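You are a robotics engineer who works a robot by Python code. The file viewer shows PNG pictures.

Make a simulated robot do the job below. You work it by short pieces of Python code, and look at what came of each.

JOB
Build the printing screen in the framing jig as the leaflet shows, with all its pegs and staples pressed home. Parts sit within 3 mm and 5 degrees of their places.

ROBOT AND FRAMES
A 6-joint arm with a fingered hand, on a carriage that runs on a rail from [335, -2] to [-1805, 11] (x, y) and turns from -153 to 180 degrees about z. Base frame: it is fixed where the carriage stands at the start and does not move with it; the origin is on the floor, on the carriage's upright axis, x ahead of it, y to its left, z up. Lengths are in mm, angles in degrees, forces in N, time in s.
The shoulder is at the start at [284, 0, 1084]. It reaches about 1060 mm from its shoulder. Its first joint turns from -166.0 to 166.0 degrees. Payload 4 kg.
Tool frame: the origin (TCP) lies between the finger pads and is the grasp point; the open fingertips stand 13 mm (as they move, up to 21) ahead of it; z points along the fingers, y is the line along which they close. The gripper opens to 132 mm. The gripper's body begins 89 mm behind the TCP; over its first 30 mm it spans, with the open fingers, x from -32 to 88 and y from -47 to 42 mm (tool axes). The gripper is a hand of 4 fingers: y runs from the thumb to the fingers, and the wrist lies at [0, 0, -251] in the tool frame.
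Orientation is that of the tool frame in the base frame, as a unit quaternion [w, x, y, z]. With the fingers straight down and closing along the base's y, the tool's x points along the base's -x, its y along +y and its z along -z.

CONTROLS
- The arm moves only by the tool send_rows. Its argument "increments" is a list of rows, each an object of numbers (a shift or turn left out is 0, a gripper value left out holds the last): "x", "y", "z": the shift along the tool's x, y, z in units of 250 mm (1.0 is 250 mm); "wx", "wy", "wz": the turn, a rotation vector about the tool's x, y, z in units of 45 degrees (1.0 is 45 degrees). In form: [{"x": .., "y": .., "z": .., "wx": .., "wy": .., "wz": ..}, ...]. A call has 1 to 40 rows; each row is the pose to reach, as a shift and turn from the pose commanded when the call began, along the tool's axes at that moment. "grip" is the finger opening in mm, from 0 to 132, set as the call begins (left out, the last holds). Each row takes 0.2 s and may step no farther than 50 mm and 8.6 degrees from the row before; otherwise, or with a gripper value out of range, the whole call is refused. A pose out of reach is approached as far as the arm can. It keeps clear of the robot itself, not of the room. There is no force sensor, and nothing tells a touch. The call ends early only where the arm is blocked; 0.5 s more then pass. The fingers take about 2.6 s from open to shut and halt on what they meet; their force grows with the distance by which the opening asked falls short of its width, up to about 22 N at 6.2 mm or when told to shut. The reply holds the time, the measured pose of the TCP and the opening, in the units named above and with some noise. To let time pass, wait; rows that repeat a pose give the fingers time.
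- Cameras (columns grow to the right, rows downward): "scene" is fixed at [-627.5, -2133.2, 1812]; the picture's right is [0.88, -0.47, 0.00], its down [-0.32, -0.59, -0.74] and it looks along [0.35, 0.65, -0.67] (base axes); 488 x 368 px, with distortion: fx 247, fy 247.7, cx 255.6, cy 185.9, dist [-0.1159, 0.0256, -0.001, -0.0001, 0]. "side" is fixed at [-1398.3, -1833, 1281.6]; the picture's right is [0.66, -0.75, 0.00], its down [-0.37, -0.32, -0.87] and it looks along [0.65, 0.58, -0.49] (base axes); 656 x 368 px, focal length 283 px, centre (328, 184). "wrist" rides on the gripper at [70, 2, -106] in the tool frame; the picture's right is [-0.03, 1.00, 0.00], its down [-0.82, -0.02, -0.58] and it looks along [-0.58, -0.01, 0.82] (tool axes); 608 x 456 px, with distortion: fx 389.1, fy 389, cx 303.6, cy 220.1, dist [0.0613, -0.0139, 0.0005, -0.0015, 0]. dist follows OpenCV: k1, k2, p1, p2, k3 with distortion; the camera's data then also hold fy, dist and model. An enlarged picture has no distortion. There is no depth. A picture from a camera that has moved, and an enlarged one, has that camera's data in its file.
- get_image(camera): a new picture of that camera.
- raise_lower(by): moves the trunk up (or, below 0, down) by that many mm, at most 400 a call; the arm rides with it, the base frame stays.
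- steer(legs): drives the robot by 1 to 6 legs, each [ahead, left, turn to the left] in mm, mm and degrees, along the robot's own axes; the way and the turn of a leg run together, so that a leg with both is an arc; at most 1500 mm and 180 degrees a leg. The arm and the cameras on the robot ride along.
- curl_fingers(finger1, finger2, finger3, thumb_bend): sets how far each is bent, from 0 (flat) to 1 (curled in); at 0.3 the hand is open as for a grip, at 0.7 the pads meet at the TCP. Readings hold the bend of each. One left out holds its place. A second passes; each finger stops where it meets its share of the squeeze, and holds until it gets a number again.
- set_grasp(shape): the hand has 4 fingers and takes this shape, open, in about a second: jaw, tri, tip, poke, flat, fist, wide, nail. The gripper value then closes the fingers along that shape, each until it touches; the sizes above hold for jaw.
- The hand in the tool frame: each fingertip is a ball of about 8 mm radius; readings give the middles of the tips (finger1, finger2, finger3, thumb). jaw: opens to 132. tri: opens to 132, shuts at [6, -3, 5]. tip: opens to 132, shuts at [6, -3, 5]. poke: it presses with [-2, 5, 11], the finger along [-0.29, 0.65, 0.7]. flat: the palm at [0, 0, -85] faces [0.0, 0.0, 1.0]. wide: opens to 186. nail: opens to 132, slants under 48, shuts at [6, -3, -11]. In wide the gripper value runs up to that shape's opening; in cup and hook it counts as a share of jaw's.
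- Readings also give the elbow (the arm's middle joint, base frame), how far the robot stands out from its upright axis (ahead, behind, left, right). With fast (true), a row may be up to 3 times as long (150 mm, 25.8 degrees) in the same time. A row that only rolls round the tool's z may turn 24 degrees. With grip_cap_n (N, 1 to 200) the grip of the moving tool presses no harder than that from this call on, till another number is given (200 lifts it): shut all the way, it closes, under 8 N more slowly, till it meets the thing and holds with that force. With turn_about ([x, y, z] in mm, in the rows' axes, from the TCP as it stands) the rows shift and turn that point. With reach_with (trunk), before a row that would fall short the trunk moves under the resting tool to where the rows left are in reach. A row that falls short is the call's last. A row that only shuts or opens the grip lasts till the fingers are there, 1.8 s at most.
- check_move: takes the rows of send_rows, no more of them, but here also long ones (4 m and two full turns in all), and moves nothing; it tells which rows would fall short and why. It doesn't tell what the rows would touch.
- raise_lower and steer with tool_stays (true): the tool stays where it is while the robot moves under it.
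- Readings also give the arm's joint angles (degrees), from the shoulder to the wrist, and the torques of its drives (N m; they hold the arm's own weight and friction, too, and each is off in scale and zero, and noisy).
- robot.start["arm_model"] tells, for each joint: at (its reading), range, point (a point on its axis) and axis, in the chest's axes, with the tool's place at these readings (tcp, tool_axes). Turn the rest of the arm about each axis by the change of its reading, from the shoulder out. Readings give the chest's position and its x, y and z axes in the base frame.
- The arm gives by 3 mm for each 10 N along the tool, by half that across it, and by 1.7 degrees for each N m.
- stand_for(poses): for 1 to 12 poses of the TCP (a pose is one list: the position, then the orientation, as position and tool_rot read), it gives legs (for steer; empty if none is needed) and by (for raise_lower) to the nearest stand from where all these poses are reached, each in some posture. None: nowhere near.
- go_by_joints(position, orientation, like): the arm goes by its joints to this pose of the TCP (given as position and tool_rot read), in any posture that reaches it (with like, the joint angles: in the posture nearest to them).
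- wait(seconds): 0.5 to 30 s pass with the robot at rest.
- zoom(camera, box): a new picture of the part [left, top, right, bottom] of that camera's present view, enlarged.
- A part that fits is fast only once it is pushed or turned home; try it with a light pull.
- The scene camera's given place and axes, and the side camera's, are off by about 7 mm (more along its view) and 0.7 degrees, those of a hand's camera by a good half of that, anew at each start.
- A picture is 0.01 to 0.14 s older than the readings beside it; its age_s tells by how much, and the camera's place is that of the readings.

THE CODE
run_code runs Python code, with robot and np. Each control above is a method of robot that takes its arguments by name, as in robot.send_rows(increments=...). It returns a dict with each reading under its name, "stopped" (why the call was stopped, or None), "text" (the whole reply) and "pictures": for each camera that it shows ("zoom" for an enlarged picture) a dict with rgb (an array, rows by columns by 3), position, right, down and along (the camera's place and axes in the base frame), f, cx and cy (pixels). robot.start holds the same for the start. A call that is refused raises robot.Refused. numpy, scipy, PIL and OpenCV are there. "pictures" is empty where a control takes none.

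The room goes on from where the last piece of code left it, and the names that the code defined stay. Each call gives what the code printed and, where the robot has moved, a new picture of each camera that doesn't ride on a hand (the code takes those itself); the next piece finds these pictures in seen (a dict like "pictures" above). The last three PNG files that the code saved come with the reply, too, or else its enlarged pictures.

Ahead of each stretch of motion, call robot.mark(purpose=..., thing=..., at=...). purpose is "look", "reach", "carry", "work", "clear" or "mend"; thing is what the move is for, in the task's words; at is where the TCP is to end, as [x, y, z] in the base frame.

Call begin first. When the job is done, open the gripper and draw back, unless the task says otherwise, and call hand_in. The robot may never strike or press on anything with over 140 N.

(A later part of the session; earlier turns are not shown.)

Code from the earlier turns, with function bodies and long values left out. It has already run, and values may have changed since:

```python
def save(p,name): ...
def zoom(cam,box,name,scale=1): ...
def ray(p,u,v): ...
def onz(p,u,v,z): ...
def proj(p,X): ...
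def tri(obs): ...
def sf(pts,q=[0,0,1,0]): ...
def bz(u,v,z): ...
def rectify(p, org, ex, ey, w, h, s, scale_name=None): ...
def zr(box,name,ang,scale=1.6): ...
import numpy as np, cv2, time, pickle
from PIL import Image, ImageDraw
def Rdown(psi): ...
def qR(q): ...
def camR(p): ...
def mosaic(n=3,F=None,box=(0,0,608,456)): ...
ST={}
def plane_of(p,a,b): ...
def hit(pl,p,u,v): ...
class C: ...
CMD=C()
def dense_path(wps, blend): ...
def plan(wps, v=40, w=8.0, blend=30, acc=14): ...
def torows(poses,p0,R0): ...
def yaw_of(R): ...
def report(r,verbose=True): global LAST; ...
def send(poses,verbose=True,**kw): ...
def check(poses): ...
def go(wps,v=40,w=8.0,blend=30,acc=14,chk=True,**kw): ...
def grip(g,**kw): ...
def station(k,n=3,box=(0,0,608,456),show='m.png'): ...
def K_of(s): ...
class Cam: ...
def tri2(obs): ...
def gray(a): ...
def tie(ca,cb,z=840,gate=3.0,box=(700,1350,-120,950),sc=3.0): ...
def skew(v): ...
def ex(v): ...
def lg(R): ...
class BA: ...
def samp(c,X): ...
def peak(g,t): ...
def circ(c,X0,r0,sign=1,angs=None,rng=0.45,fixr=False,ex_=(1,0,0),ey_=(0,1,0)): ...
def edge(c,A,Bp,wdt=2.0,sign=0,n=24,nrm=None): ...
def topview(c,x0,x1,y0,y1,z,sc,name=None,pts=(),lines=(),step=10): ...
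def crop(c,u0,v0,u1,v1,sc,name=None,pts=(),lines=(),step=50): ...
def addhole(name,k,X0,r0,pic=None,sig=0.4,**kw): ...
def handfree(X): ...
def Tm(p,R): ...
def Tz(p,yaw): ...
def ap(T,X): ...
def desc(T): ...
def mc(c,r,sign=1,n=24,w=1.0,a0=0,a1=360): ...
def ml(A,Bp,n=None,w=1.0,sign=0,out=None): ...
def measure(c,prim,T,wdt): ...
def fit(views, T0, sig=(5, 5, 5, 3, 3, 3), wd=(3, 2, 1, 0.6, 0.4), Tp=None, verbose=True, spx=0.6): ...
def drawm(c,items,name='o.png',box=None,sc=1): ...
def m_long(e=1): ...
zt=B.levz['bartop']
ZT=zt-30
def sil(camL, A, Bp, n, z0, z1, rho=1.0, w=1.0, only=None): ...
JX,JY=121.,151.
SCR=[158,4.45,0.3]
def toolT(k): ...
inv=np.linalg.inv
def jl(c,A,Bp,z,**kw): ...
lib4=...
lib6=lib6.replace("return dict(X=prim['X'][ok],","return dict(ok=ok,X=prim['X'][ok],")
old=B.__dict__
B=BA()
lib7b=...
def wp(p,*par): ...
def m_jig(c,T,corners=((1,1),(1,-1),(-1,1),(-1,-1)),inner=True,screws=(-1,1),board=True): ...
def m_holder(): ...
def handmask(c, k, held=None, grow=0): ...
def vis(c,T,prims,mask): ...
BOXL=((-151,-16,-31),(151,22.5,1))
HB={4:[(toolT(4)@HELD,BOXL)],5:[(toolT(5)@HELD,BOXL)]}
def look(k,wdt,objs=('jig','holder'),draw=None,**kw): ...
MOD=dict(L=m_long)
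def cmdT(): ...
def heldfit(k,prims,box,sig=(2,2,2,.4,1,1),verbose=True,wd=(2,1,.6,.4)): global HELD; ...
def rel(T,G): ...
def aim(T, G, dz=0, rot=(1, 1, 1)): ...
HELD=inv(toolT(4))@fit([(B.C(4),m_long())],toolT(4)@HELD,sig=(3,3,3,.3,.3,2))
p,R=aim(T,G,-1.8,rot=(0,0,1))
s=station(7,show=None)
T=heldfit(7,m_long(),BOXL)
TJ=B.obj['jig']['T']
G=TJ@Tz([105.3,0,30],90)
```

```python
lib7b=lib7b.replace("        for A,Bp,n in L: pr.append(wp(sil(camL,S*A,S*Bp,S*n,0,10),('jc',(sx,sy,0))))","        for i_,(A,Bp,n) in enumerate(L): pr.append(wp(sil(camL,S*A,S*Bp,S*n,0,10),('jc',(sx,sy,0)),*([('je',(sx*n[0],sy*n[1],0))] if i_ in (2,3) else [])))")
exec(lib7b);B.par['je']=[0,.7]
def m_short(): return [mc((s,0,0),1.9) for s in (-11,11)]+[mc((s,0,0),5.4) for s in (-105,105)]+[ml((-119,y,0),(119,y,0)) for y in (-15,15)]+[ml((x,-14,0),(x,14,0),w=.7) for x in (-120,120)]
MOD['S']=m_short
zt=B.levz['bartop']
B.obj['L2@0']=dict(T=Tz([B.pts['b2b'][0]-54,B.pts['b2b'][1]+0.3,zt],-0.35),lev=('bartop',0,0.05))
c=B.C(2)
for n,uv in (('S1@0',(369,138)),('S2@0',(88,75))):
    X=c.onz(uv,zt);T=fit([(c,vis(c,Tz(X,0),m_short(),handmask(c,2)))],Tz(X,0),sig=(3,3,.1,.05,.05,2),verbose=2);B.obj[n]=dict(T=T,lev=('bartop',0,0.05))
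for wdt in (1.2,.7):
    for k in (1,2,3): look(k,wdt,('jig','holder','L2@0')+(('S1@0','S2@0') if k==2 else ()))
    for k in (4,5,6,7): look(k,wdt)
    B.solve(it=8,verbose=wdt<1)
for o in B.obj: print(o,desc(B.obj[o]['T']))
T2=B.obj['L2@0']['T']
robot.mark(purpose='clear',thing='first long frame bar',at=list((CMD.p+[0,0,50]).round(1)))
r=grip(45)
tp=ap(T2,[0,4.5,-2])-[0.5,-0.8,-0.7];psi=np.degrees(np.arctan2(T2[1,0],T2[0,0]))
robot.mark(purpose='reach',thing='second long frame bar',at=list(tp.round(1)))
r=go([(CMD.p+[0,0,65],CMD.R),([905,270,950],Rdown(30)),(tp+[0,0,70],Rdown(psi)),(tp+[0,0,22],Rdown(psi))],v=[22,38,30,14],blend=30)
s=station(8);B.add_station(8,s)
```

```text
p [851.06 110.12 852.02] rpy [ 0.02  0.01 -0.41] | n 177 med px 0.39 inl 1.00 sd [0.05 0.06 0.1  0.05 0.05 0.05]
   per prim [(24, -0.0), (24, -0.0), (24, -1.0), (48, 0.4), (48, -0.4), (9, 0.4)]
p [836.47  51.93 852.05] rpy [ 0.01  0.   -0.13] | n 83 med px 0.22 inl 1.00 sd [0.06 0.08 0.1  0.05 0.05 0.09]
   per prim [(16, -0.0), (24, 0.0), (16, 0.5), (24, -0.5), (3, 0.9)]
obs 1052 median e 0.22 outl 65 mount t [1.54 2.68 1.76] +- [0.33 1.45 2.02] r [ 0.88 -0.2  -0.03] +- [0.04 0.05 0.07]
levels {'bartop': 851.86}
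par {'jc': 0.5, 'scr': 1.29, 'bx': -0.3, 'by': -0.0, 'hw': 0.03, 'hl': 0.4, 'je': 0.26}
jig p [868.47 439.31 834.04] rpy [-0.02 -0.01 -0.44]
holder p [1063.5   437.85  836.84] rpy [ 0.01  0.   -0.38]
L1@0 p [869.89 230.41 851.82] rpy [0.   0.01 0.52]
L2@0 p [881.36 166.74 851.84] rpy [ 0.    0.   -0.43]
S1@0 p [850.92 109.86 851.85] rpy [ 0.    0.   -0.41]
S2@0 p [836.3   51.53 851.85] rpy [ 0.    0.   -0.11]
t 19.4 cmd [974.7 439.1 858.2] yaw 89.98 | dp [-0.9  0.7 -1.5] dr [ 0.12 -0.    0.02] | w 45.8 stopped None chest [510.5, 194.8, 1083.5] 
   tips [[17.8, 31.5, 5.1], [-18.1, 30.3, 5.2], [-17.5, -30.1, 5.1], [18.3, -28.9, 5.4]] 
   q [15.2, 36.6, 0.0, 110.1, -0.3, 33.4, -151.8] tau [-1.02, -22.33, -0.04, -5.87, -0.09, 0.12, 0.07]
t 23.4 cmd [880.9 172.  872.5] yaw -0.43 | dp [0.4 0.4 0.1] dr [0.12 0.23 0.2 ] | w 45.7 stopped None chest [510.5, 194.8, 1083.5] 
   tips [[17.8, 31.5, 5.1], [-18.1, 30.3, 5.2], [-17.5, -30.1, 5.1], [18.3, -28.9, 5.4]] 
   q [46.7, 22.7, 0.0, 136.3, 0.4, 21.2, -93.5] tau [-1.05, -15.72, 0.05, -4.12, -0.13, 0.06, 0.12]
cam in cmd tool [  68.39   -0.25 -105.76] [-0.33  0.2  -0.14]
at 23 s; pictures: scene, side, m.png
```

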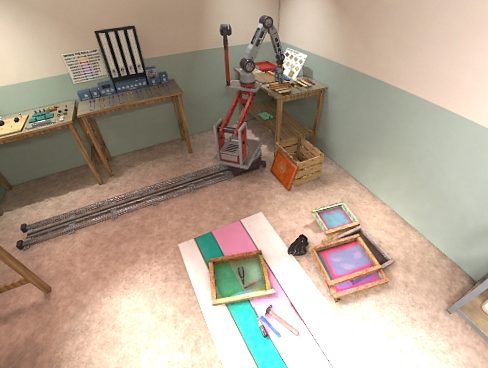

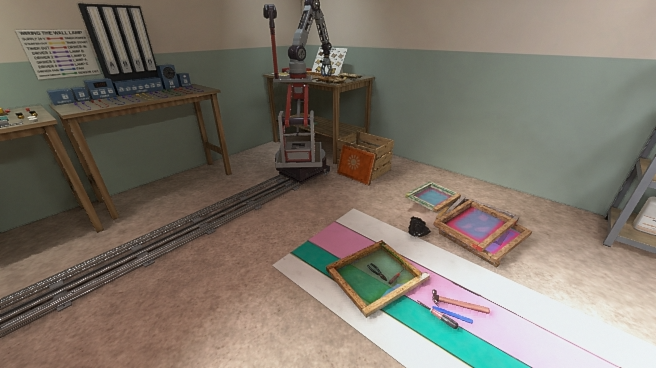

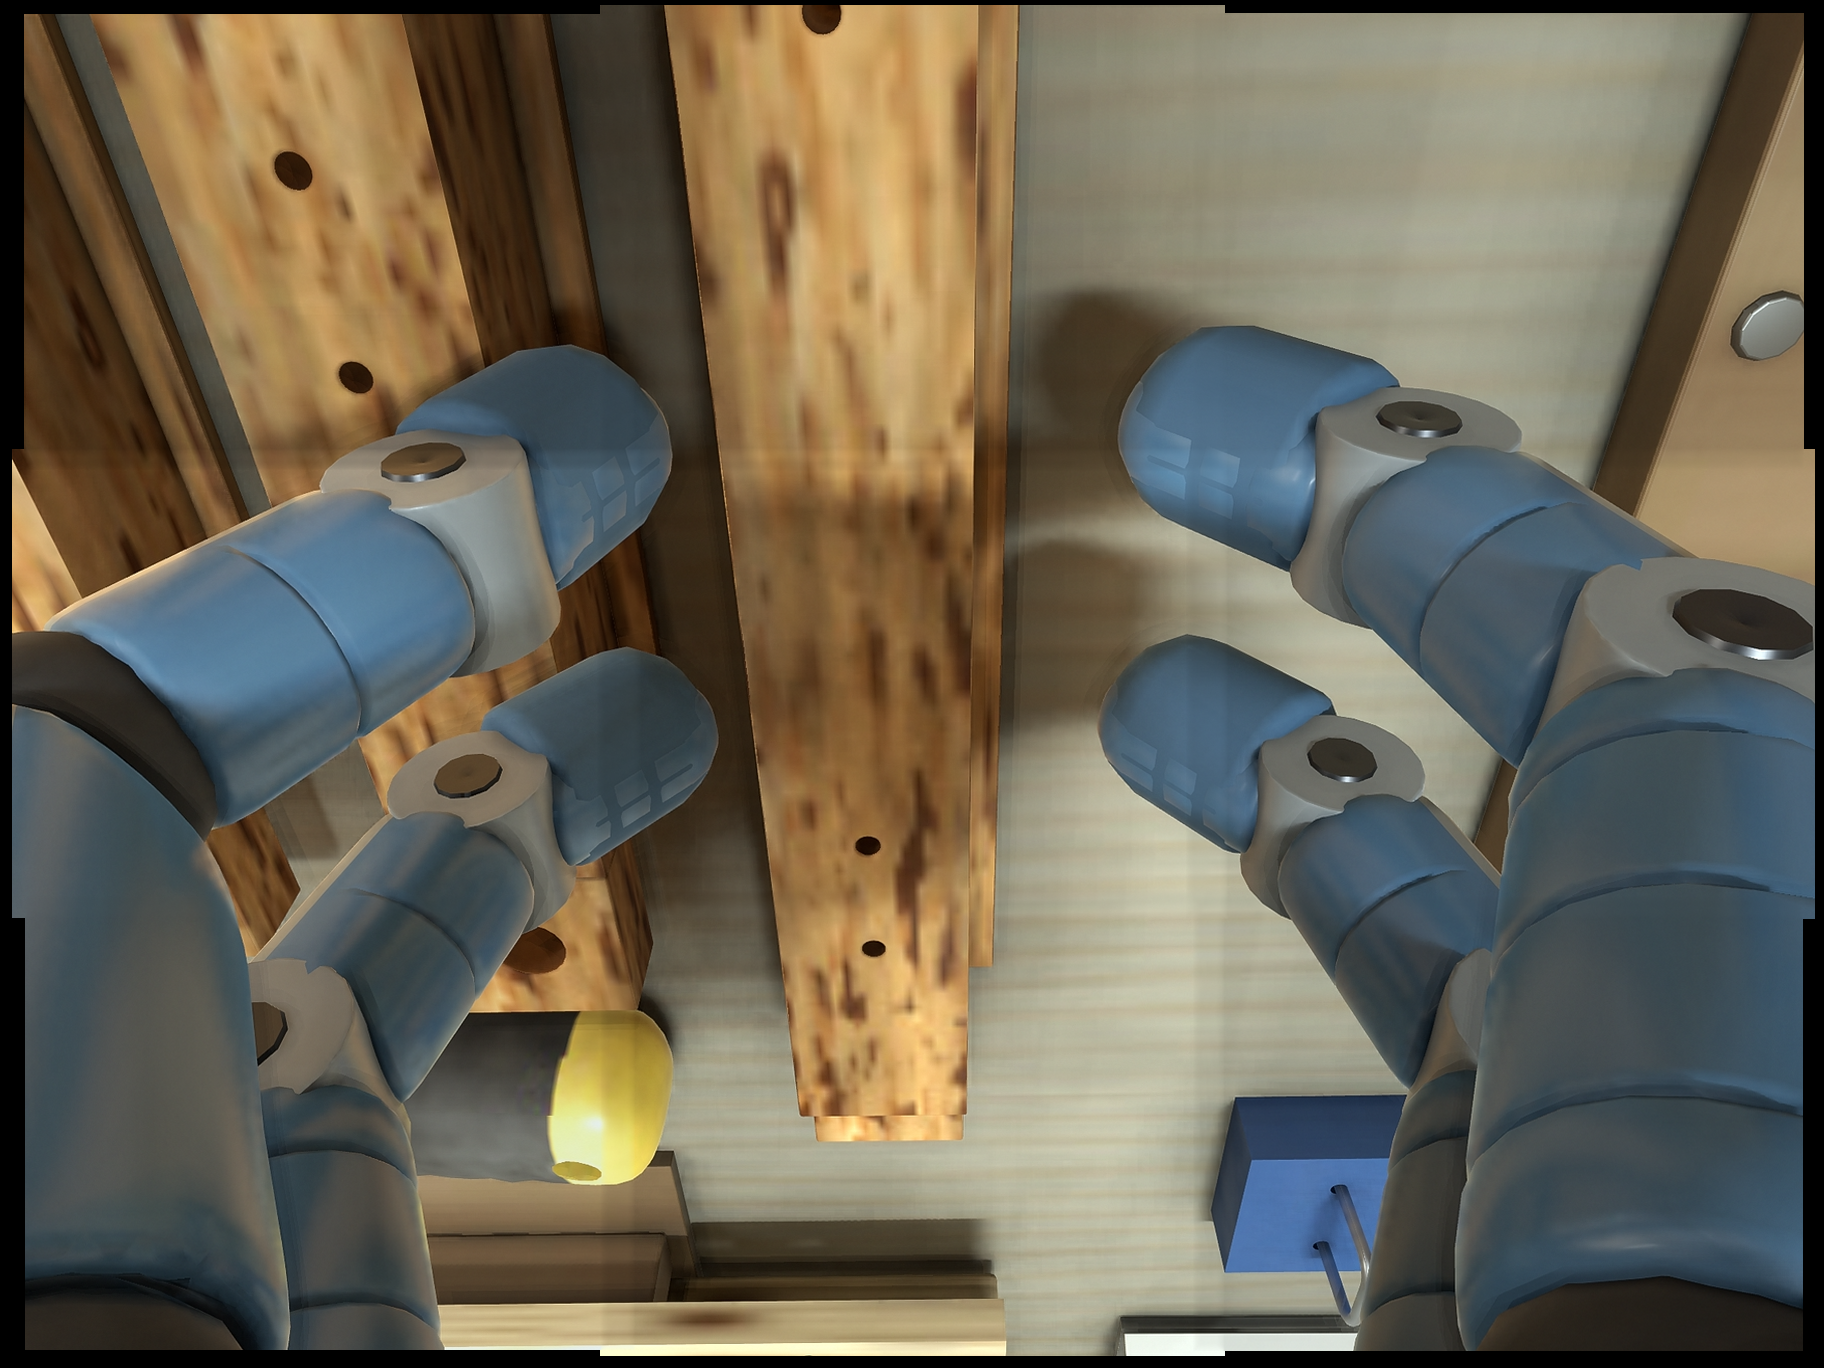

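```python
def locate(k,objs,wds=(2.5,0.7),draw=None,verbose=True,**kw):
    for wdt in wds:
        look(k,wdt,objs,draw=draw,**kw);B.solve(it=7,verbose=False)
    if verbose: print('mount',B.m[:3].round(2),np.degrees(B.m[3:]).round(2));B.show([k]);B.eshow([k])
def m_short(): return [mc((s,0,0),1.9) for s in (-11,11)]+[wp(q:=mc((s,0,0),5.4),('sr',q['out'])) for s in (-105,105)]+[wp(ml((-119,y*15,0),(119,y*15,0)),('sw',(0,y,0))) for y in (-1,1)]+[ml((x,-14,0),(x,14,0),w=.7) for x in (-120,120)]
MOD['S']=m_short;B.par['sr']=[0,.5];B.par['sw']=[0,.3]
look(2,.7,('S1@0','S2@0'))
t=time.time();locate(8,('jig','holder','L2@0','S1@0'));print(time.time()-t,B.par)
T2=B.obj['L2@0']['T'];print(desc(inv(T2)@toolT(8)))
def aimtool(k,W,rot=(0,0,1)):
    return aim(toolT(k),W,0,rot)
DOWN=Tm([0,0,0],Rdown(0))
W=T2@Tm([0,4.0,-3.5],Rdown(0));p,R=aimtool(8,W);print(p)
r=go([(p,R)],v=8)
r=grip(0)
s=station(9);B.add_station(9,s)
```

```text
mount [1.6  2.81 1.78] [ 0.87 -0.19 -0.04]
8 -rep [0.36 0.42 0.55] [-0.06  0.02  0.01] -read [ 0.86 -1.02 -0.22]  tool-cmd [ 1.27 -0.66 -0.15] [0.27 0.21 0.15]
('jig', 8, 0) [(19, 0.2), (15, -0.0)]
('holder', 8, 0) [(2, -0.5), (13, 0.3)]
('L2@0', 8, 0) [(3, -0.3), (4, 1.1), (5, 0.6), (23, 0.5), (48, -1.3), (9, 1.0), (9, -0.0)]
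('S1@0', 8, 0) [(24, 0.4), (12, 0.2), (14, -0.1), (19, -0.1), (5, 0.4)]
1.9453980922698975 {'jc': [np.float64(0.4699916395133399), 0.5], 'scr': [np.float64(1.2390181637963098), 1.0], 'bx': [np.float64(-0.32252035676860946), 1.0], 'by': [np.float64(-0.016715324434220694), 1.0], 'hw': [np.float64(0.027722873762354303), 0.5], 'hl': [np.float64(0.31959736595657845), 0.5], 'je': [np.float64(0.245509131654495), 0.7], 'sr': [np.float64(0.31406080405045955), 0.5], 'sw': [np.float64(-0.10522688490444809), 0.3]}
p [ 0.75  4.44 20.58] rpy [ 179.74   -0.21 -179.84]
[880.14 171.61 848.45]
t 24.6 cmd [880.1 171.6 848.5] yaw -0.58 | dp [ 0.5  1.4 -0.4] dr [0.12 0.11 0.36] | w 45.7 stopped None chest [510.5, 194.8, 1083.6] 
   tips [[17.8, 31.5, 5.1], [-18.1, 30.3, 5.2], [-17.5, -30.1, 5.1], [18.3, -28.9, 5.4]] 
   q [46.6, 26.1, 0.0, 136.9, 0.3, 17.1, -93.4] tau [-1.1, -16.24, 0.13, -3.24, -0.11, 0.07, 0.14]
t 25.5 cmd [880.1 171.6 848.5] yaw -0.58 | dp [ 0.4  1.4 -0.4] dr [ 0.23 -0.   -0.22] | w 35.7 stopped None chest [510.5, 194.8, 1083.5] 
   tips [[18.0, 19.8, 5.0], [-18.0, 20.8, 5.9], [-18.0, -26.3, 4.9], [17.9, -28.4, 4.6]] 
   q [46.6, 26.1, 0.0, 136.9, 0.3, 17.1, -92.9] tau [-0.99, -16.35, -0.11, -3.98, 0.05, 0.11, 0.05]
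cam in cmd tool [  68.05    0.59 -106.85] [-0.16  0.12  0.14]
at 26 s; pictures: scene, side, m.png
```

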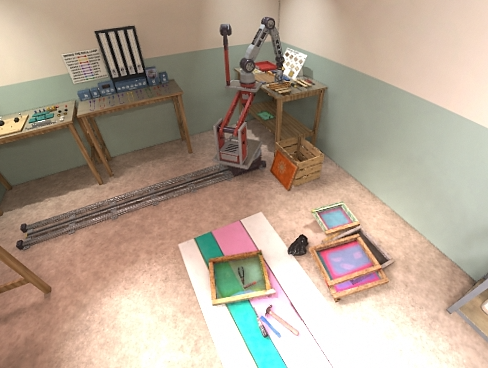

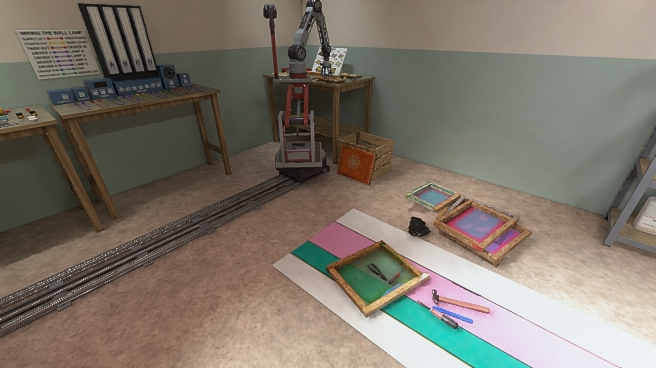

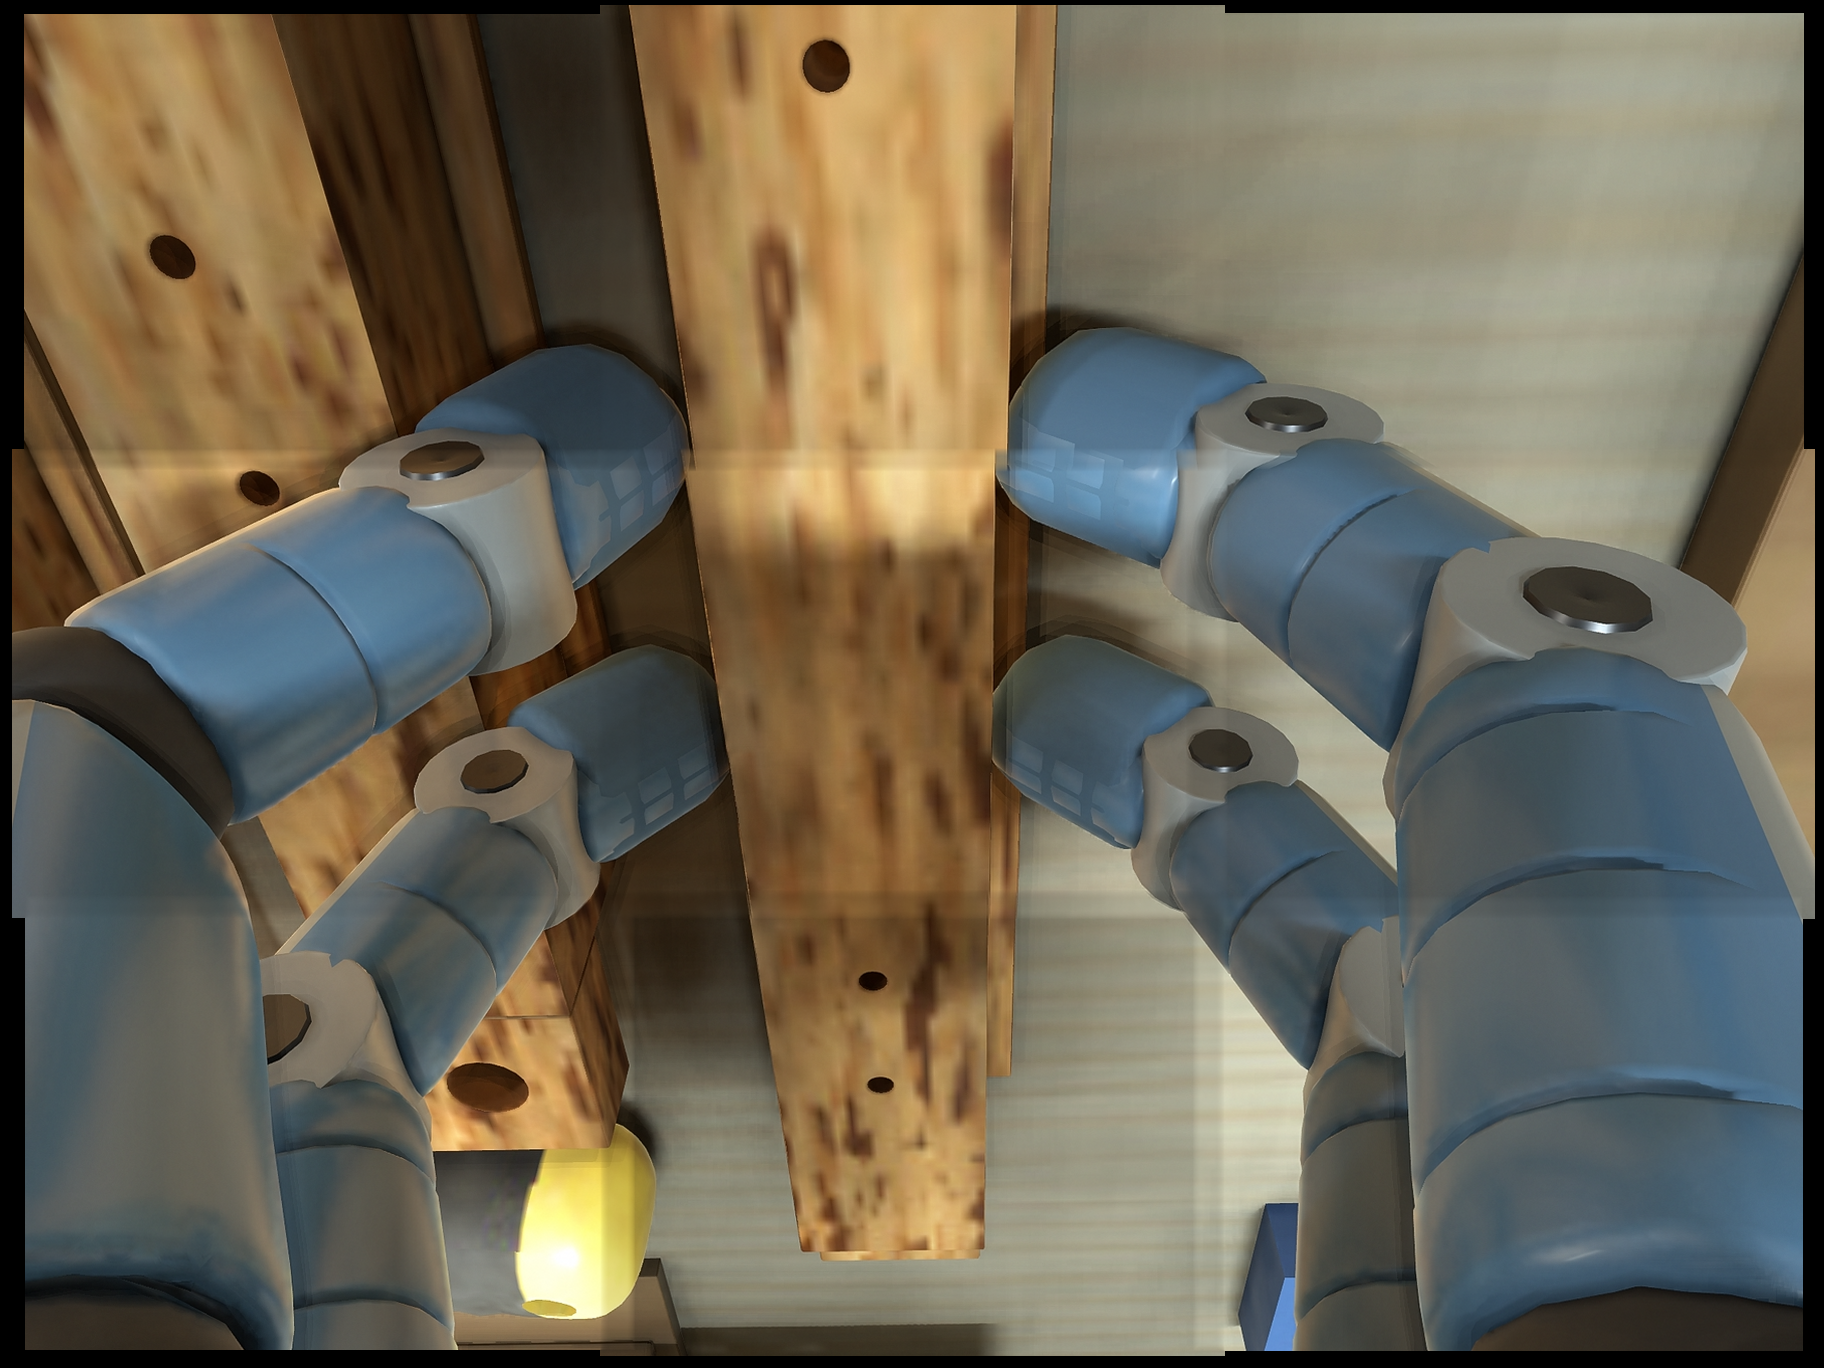

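```python
def settle(t=0.5):
    r=robot.wait(seconds=t);report(r);return r
settle()
s=station(9);B.add_station(9,s)
HB[9]=[(T2,BOXL)]
locate(9,('jig','holder','S1@0'))
HELD=inv(toolT(9))@T2
T=heldfit(9,m_long(),BOXL,wd=(4,2,1,.6,.4),sig=(4,4,2,1,1,2));print(desc(HELD),rel(T,T2))
```

```text
t 26.3 cmd [880.1 171.6 848.5] yaw -0.58 | dp [ 0.4  1.4 -0.9] dr [ 0.23 -0.   -0.22] | w 31.3 stopped None chest [510.5, 194.8, 1083.5] 
   tips [[18.4, 14.0, 3.5], [-17.7, 14.6, 4.1], [-17.2, -24.7, 4.5], [18.4, -25.8, 3.7]] 
   q [46.6, 26.2, 0.0, 136.9, 0.3, 17.1, -93.0] tau [-0.78, -16.52, -0.03, -4.1, 0.03, 0.02, 0.05]
cam in cmd tool [  67.95    0.49 -106.35] [-0.17  0.13  0.14]
mount [1.54 2.74 1.75] [ 0.87 -0.19 -0.04]
9 -rep [-0.94  0.98 -0.46] [0.01 0.03 0.01] -read [ 0.15 -1.26  0.34]  tool-cmd [ 0.51  0.13 -0.51] [ 0.18  0.15 -0.14]
('jig', 9, 0) [(6, 0.0)]
('holder', 9, 0) []
('S1@0', 9, 0) [(24, 0.9), (3, -0.4), (6, 0.2), (20, -0.0), (4, 0.2)]
p [881.45 165.49 852.43] rpy [ 1.77 -0.02 -0.33] | n 206 med px 0.27 inl 0.97 sd [0.03 0.02 0.09 0.36 0.05 0.01]
p [-0.86 -6.23 -4.51] rpy [-178.42    0.18  179.61] off [ 0.07 -1.46  0.63] deg [ 1.76 -0.04  0.11]
at 26 s; pictures: scene, side, m.png
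```

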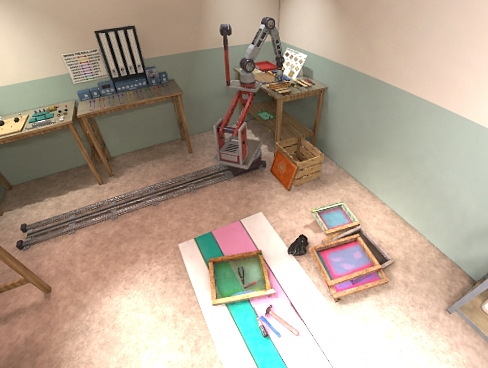

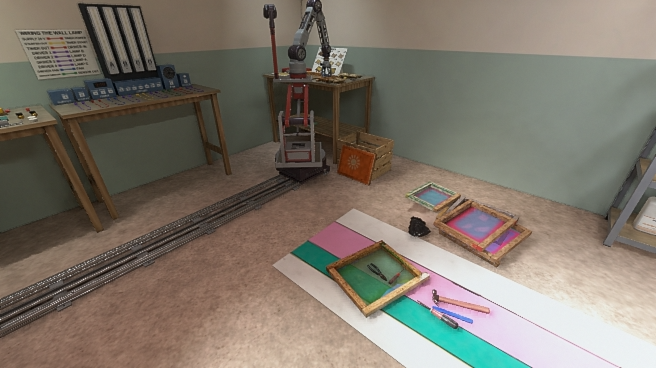

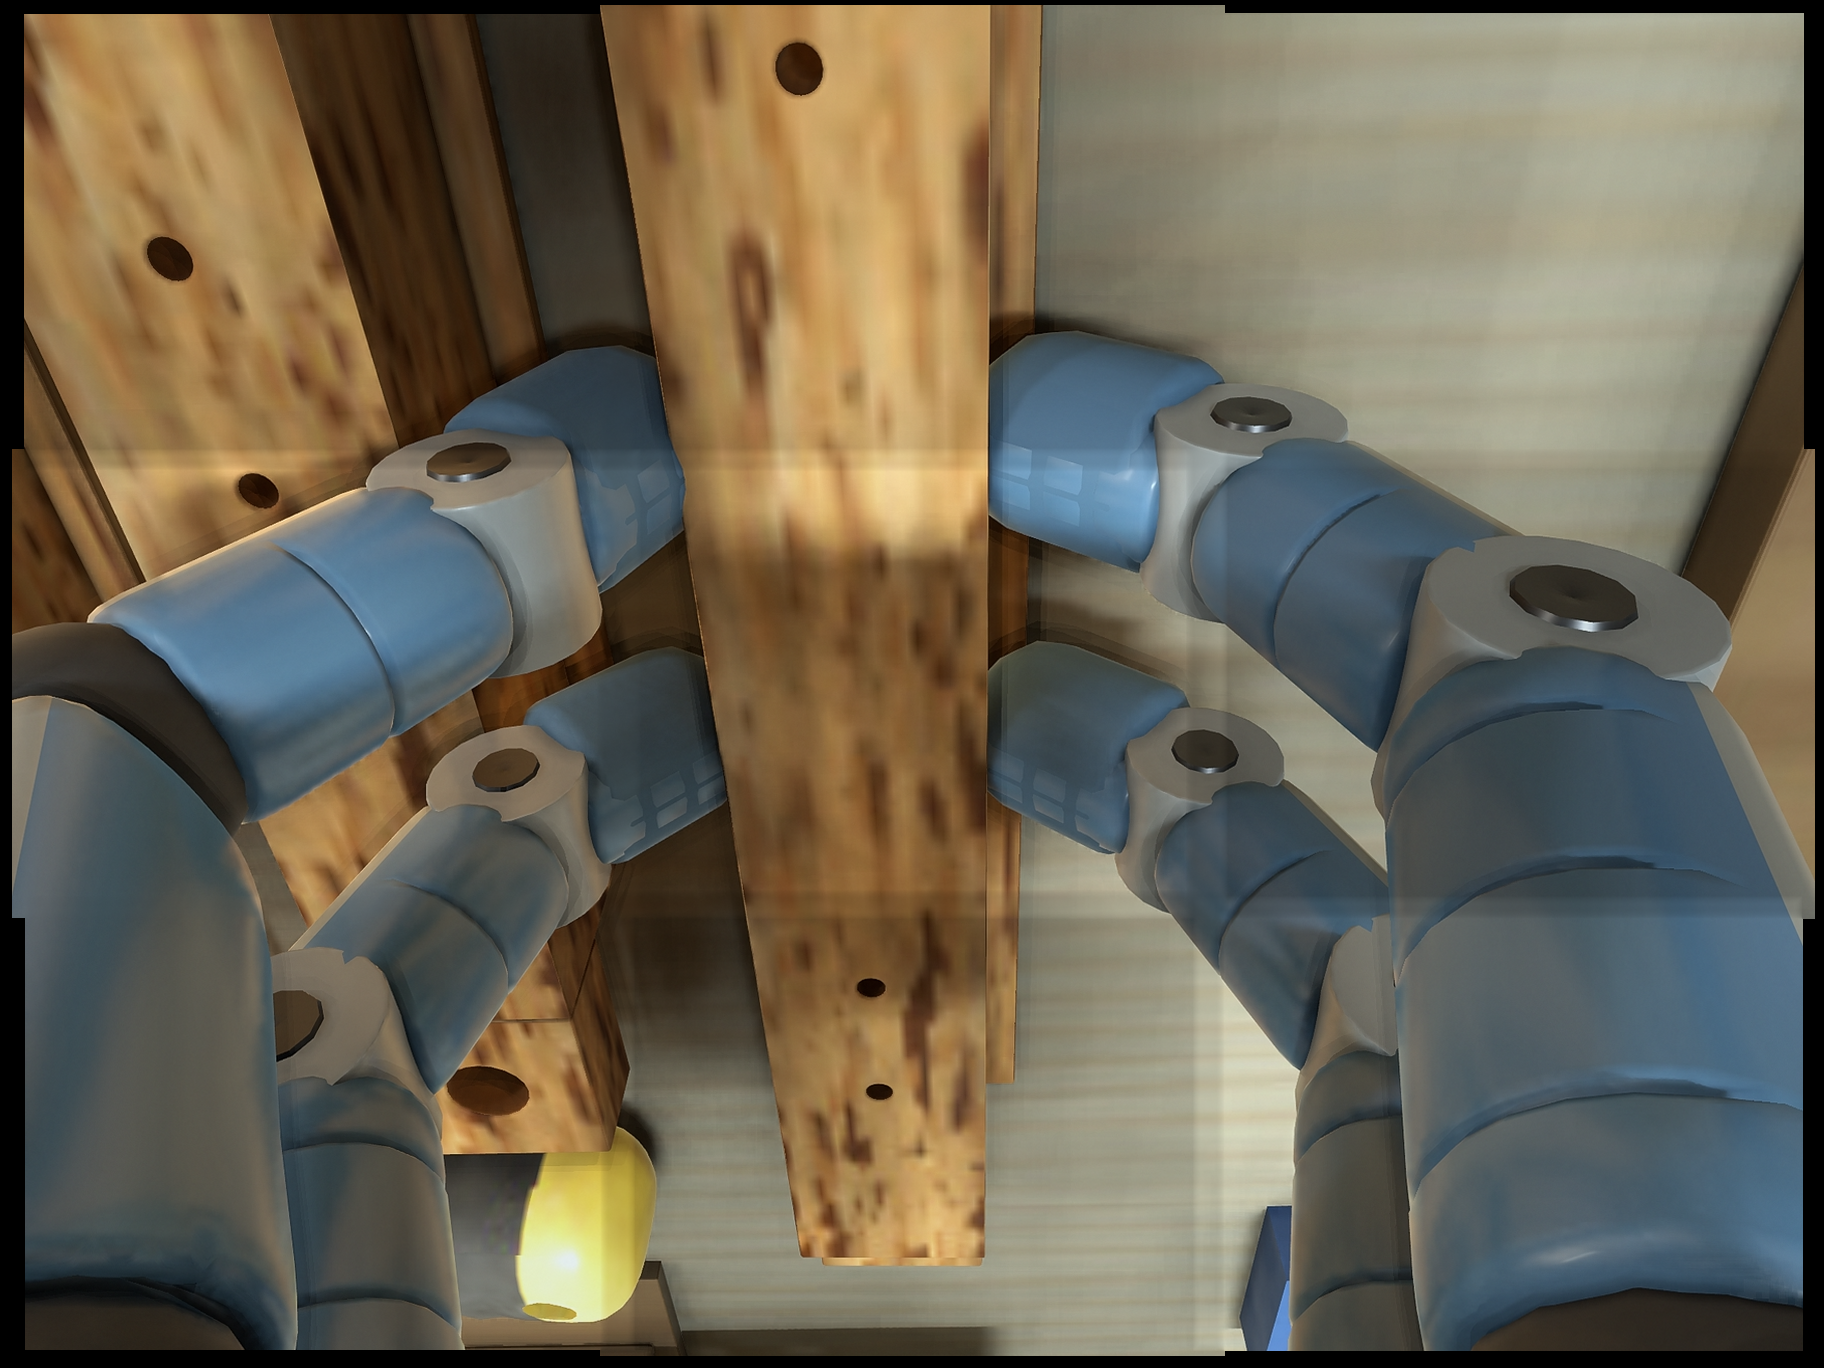

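```python
B.par['lw']=[0,1.];B.par['lz']=[0,2.];B.par['sh']=[0,.5]
def m_long(e=1,raw=False):
    pr=[mc((s,0,0),1.87) for s in (-76,-54,54,76)]+[ml((-119,y,0),(119,y,0)) for y in (-15,15)]+[wp(ml((120*e,-14,0),(120*e,14,0),w=.7),('sh',(e,0,0))),ml((150*e,-14,-15),(150*e,14,-15),w=.7)]
    pr.append(wp(ml((-108,21,-25),(108,21,-25),w=.7),('lw',(0,1,0)),('lz',(0,0,1))))
    return pr
def fixed(prims):
    return [dict(p,X=p['X']+sum([np.array(v)*B.par[pn][0] for pn,v in p.get('par',[])],np.zeros(3))) for p in prims]
MOD['L']=m_long
for wdt in (1.0,.6):
    for k in (1,2,3): look(k,wdt,('L1@0','L2@0'))
    look(8,wdt,('L2@0',));B.solve(it=7,verbose=wdt<1)
B.eshow([3,8])
T=heldfit(9,fixed(m_long()),BOXL,sig=(4,4,2,2,1,2));print(desc(HELD))
TJ=B.obj['jig']['T'];G=TJ@Tz([-105.3,0.5,30],-90)
W=G@inv(HELD);psi=yaw_of(W[:3,:3]);print(W[:3,3],psi)
tp=W[:3,3]-np.array([0.4,-0.4,-0.8])
robot.mark(purpose='carry',thing='second long frame bar',at=list(tp.round(1)))
r=go([(CMD.p+[0,0,75],CMD.R),([835,330,945],Rdown(-50)),(tp+[0,0,60],Rdown(psi)),(tp+[0,0,18],Rdown(psi))],v=[22,35,30,14],blend=30)
s=station(10,show=None);B.add_station(10,s);HB[10]=[(toolT(10)@HELD,BOXL)]
locate(10,('jig',),draw='m.png')
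T=heldfit(10,fixed(m_long()),BOXL,sig=(4,4,2,2,1,2),wd=(3,2,1,.6,.4));TJ=B.obj['jig']['T'];G=TJ@Tz([-105.3,0.5,30],-90);print(rel(T,G),desc(HELD))
```

```text
obs 1052 median e 0.22 outl 63 mount t [1.54 2.76 1.77] +- [0.3  1.45 2.02] r [ 0.88 -0.19 -0.04] +- [0.03 0.05 0.07]
levels {'bartop': 851.86}
par {'jc': 0.46, 'scr': 1.23, 'bx': -0.33, 'by': -0.03, 'hw': 0.03, 'hl': 0.33, 'je': 0.24, 'sr': 0.33, 'sw': -0.11, 'lw': -0.14, 'lz': -1.8, 'sh': -0.4}
('jig', 3, 0) [(13, -0.1), (10, -0.0), (4, 0.2), (13, -1.5)]
('holder', 3, 0) [(22, 0.2), (25, -0.1), (13, -0.2)]
('L1@0', 3, 0) [(21, 0.1), (24, -0.0), (24, -0.0), (58, 0.3), (58, -0.1), (9, 0.1), (9, 0.2), (44, -0.5)]
('L2@0', 3, 0) [(24, 0.0), (14, 0.6), (29, -0.4), (8, 0.1), (9, 0.3), (25, 0.0)]
('jig', 8, 0) [(19, 0.2), (15, -0.0)]
('holder', 8, 0) [(2, -0.5), (13, 0.2)]
('L2@0', 8, 0) [(3, -0.4), (4, 0.5), (5, -0.1), (22, -0.1), (48, -1.5), (9, -0.1), (9, 0.2), (53, 0.7)]
('S1@0', 8, 0) [(24, 0.4), (12, 0.2), (14, -0.2), (19, 0.0), (5, 0.4)]
p [881.44 165.48 852.37] rpy [ 1.23 -0.05 -0.33] | n 252 med px 0.29 inl 0.98 sd [0.03 0.01 0.08 0.1  0.05 0.01]
p [-0.87 -6.23 -4.44] rpy [-178.95    0.2   179.61]
[769.35 441.47 859.6 ] -90.83615796413763
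t 30.3 cmd [769.  441.9 878.4] yaw -90.84 | dp [-0.6 -0.7 -0.1] dr [-0.16 -0.16  0.19] | w 31.3 stopped None chest [510.5, 194.9, 1083.5] 
   tips [[18.4, 14.0, 3.5], [-17.7, 14.6, 4.1], [-17.2, -24.7, 4.5], [18.0, -25.1, 3.4]] 
   q [-0.7, 20.7, 0.0, 138.5, -0.7, 20.9, 45.2] tau [-1.13, -15.94, 0.3, -4.3, 0.09, 0.01, 0.02]
cam in cmd tool [  68.66    1.35 -107.2 ] [-0.08 -0.16 -0.19]
mount [2.06 2.6  1.73] [ 0.86 -0.14 -0.1 ]
10 -rep [ 0.38  0.26 -0.7 ] [ 0.02 -0.01  0.02] -read [ 1.19 -0.38  0.57]  tool-cmd [ 0.64 -1.05  0.47] [-0.14 -0.09  0.21]
('jig', 10, 0) [(16, -1.0), (22, -1.2), (15, 0.0)]
p [764.13 440.05 883.28] rpy [  1.12  -0.34 -90.11] | n 250 med px 0.29 inl 0.95 sd [0.01 0.03 0.08 0.05 0.09 0.01]
off [ 1.55 -0.96 19.19] deg [-0.32 -1.11  0.26] p [-0.84 -5.44 -4.42] rpy [-178.97    0.2   179.48]
at 30 s; pictures: scene, side, m.png
```

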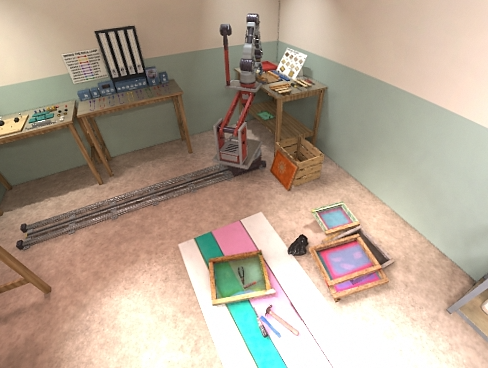

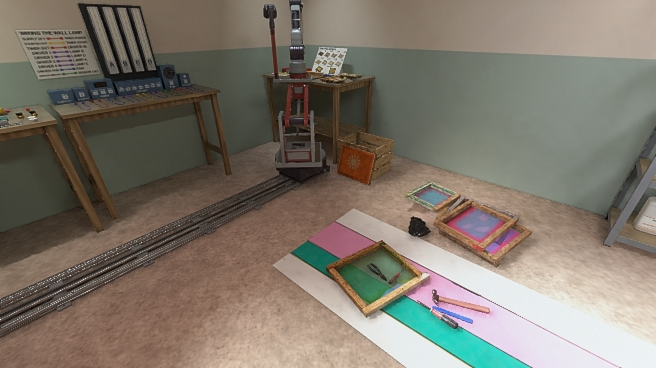

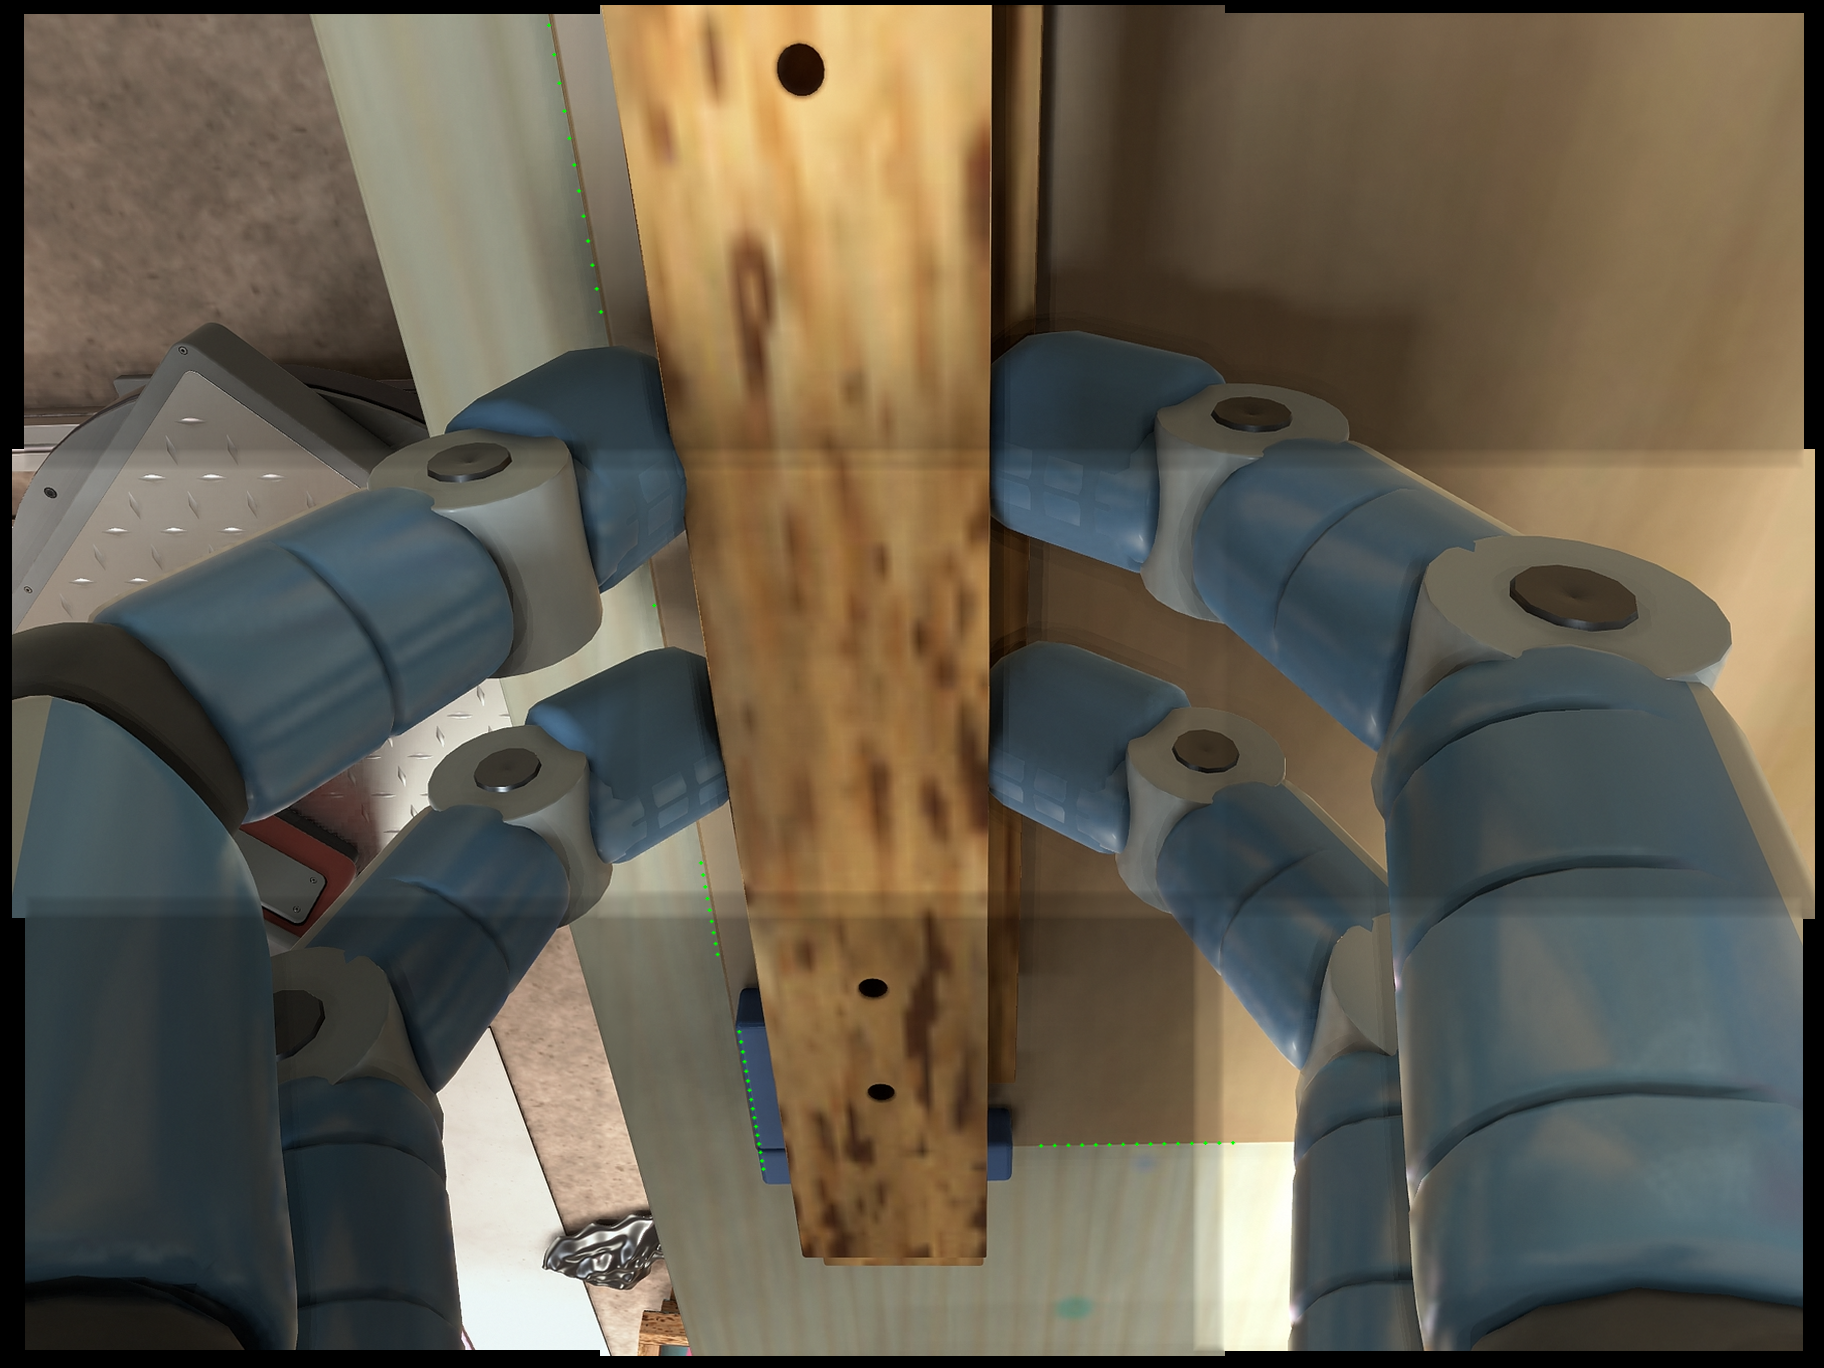

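```python
def boxes(T,bs): return [(T,b) for b in bs]
BOXL=[((-120,-15.5,-30),(120,15.5,0.3)),((-150.5,-15.5,-30),(150.5,15.5,-14.7)),((-112,0,-30),(112,21.5,-26.5))]
def heldfit(k,prims,box,sig=(2,2,2,.4,1,1),verbose=True,wd=(2,1,.6,.4)):
    global HELD
    c=B.C(k);T0=toolT(k)@HELD
    T=fit([(c,prims)],T0,sig=sig,verbose=verbose,wd=wd);HELD=inv(toolT(k))@T;HB[k]=boxes(T,box);return T
T=heldfit(10,fixed(m_long()),BOXL,sig=(4,4,2,2,1,2))
locate(10,('jig',),wds=(1.5,.7))
c=B.C(10);TJ=B.obj['jig']['T'];pr=fixed(vis(c,TJ,m_jig(c,TJ),handmask(c,10,HB[10])))
a=drawm(c,[(TJ,pr)],None,box=(680,840,1120,1200),sc=3);b=drawm(c,[(TJ,pr)],None,box=(500,0,660,360),sc=3)
Image.fromarray(np.hstack([a,b])).save('o.png')
T=heldfit(10,fixed(m_long()),BOXL,sig=(4,4,2,2,1,2));G=TJ@Tz([-105.3,0.5,30],-90);print(rel(T,G),desc(TJ))
```

```text
p [764.13 440.05 883.28] rpy [  1.12  -0.34 -90.11] | n 250 med px 0.29 inl 0.95 sd [0.01 0.03 0.08 0.05 0.09 0.01]
mount [2.03 2.61 1.75] [ 0.86 -0.14 -0.1 ]
10 -rep [ 0.36  0.22 -0.77] [ 0.02 -0.01  0.01] -read [ 1.16 -0.42  0.5 ]  tool-cmd [ 0.61 -1.09  0.4 ] [-0.14 -0.09  0.2 ]
('jig', 10, 0) [(2, -2.4), (16, -1.3), (4, -2.1), (22, -0.8), (15, 0.1)]
p [764.08 439.99 883.21] rpy [  1.12  -0.34 -90.11] | n 250 med px 0.29 inl 0.95 sd [0.01 0.03 0.08 0.05 0.09 0.01]
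off [ 1.49 -1.03 19.12] deg [-0.32 -1.11  0.24] p [867.89 439.87 834.09] rpy [-0.02 -0.01 -0.35]
at 30 s; pictures: o.png
```

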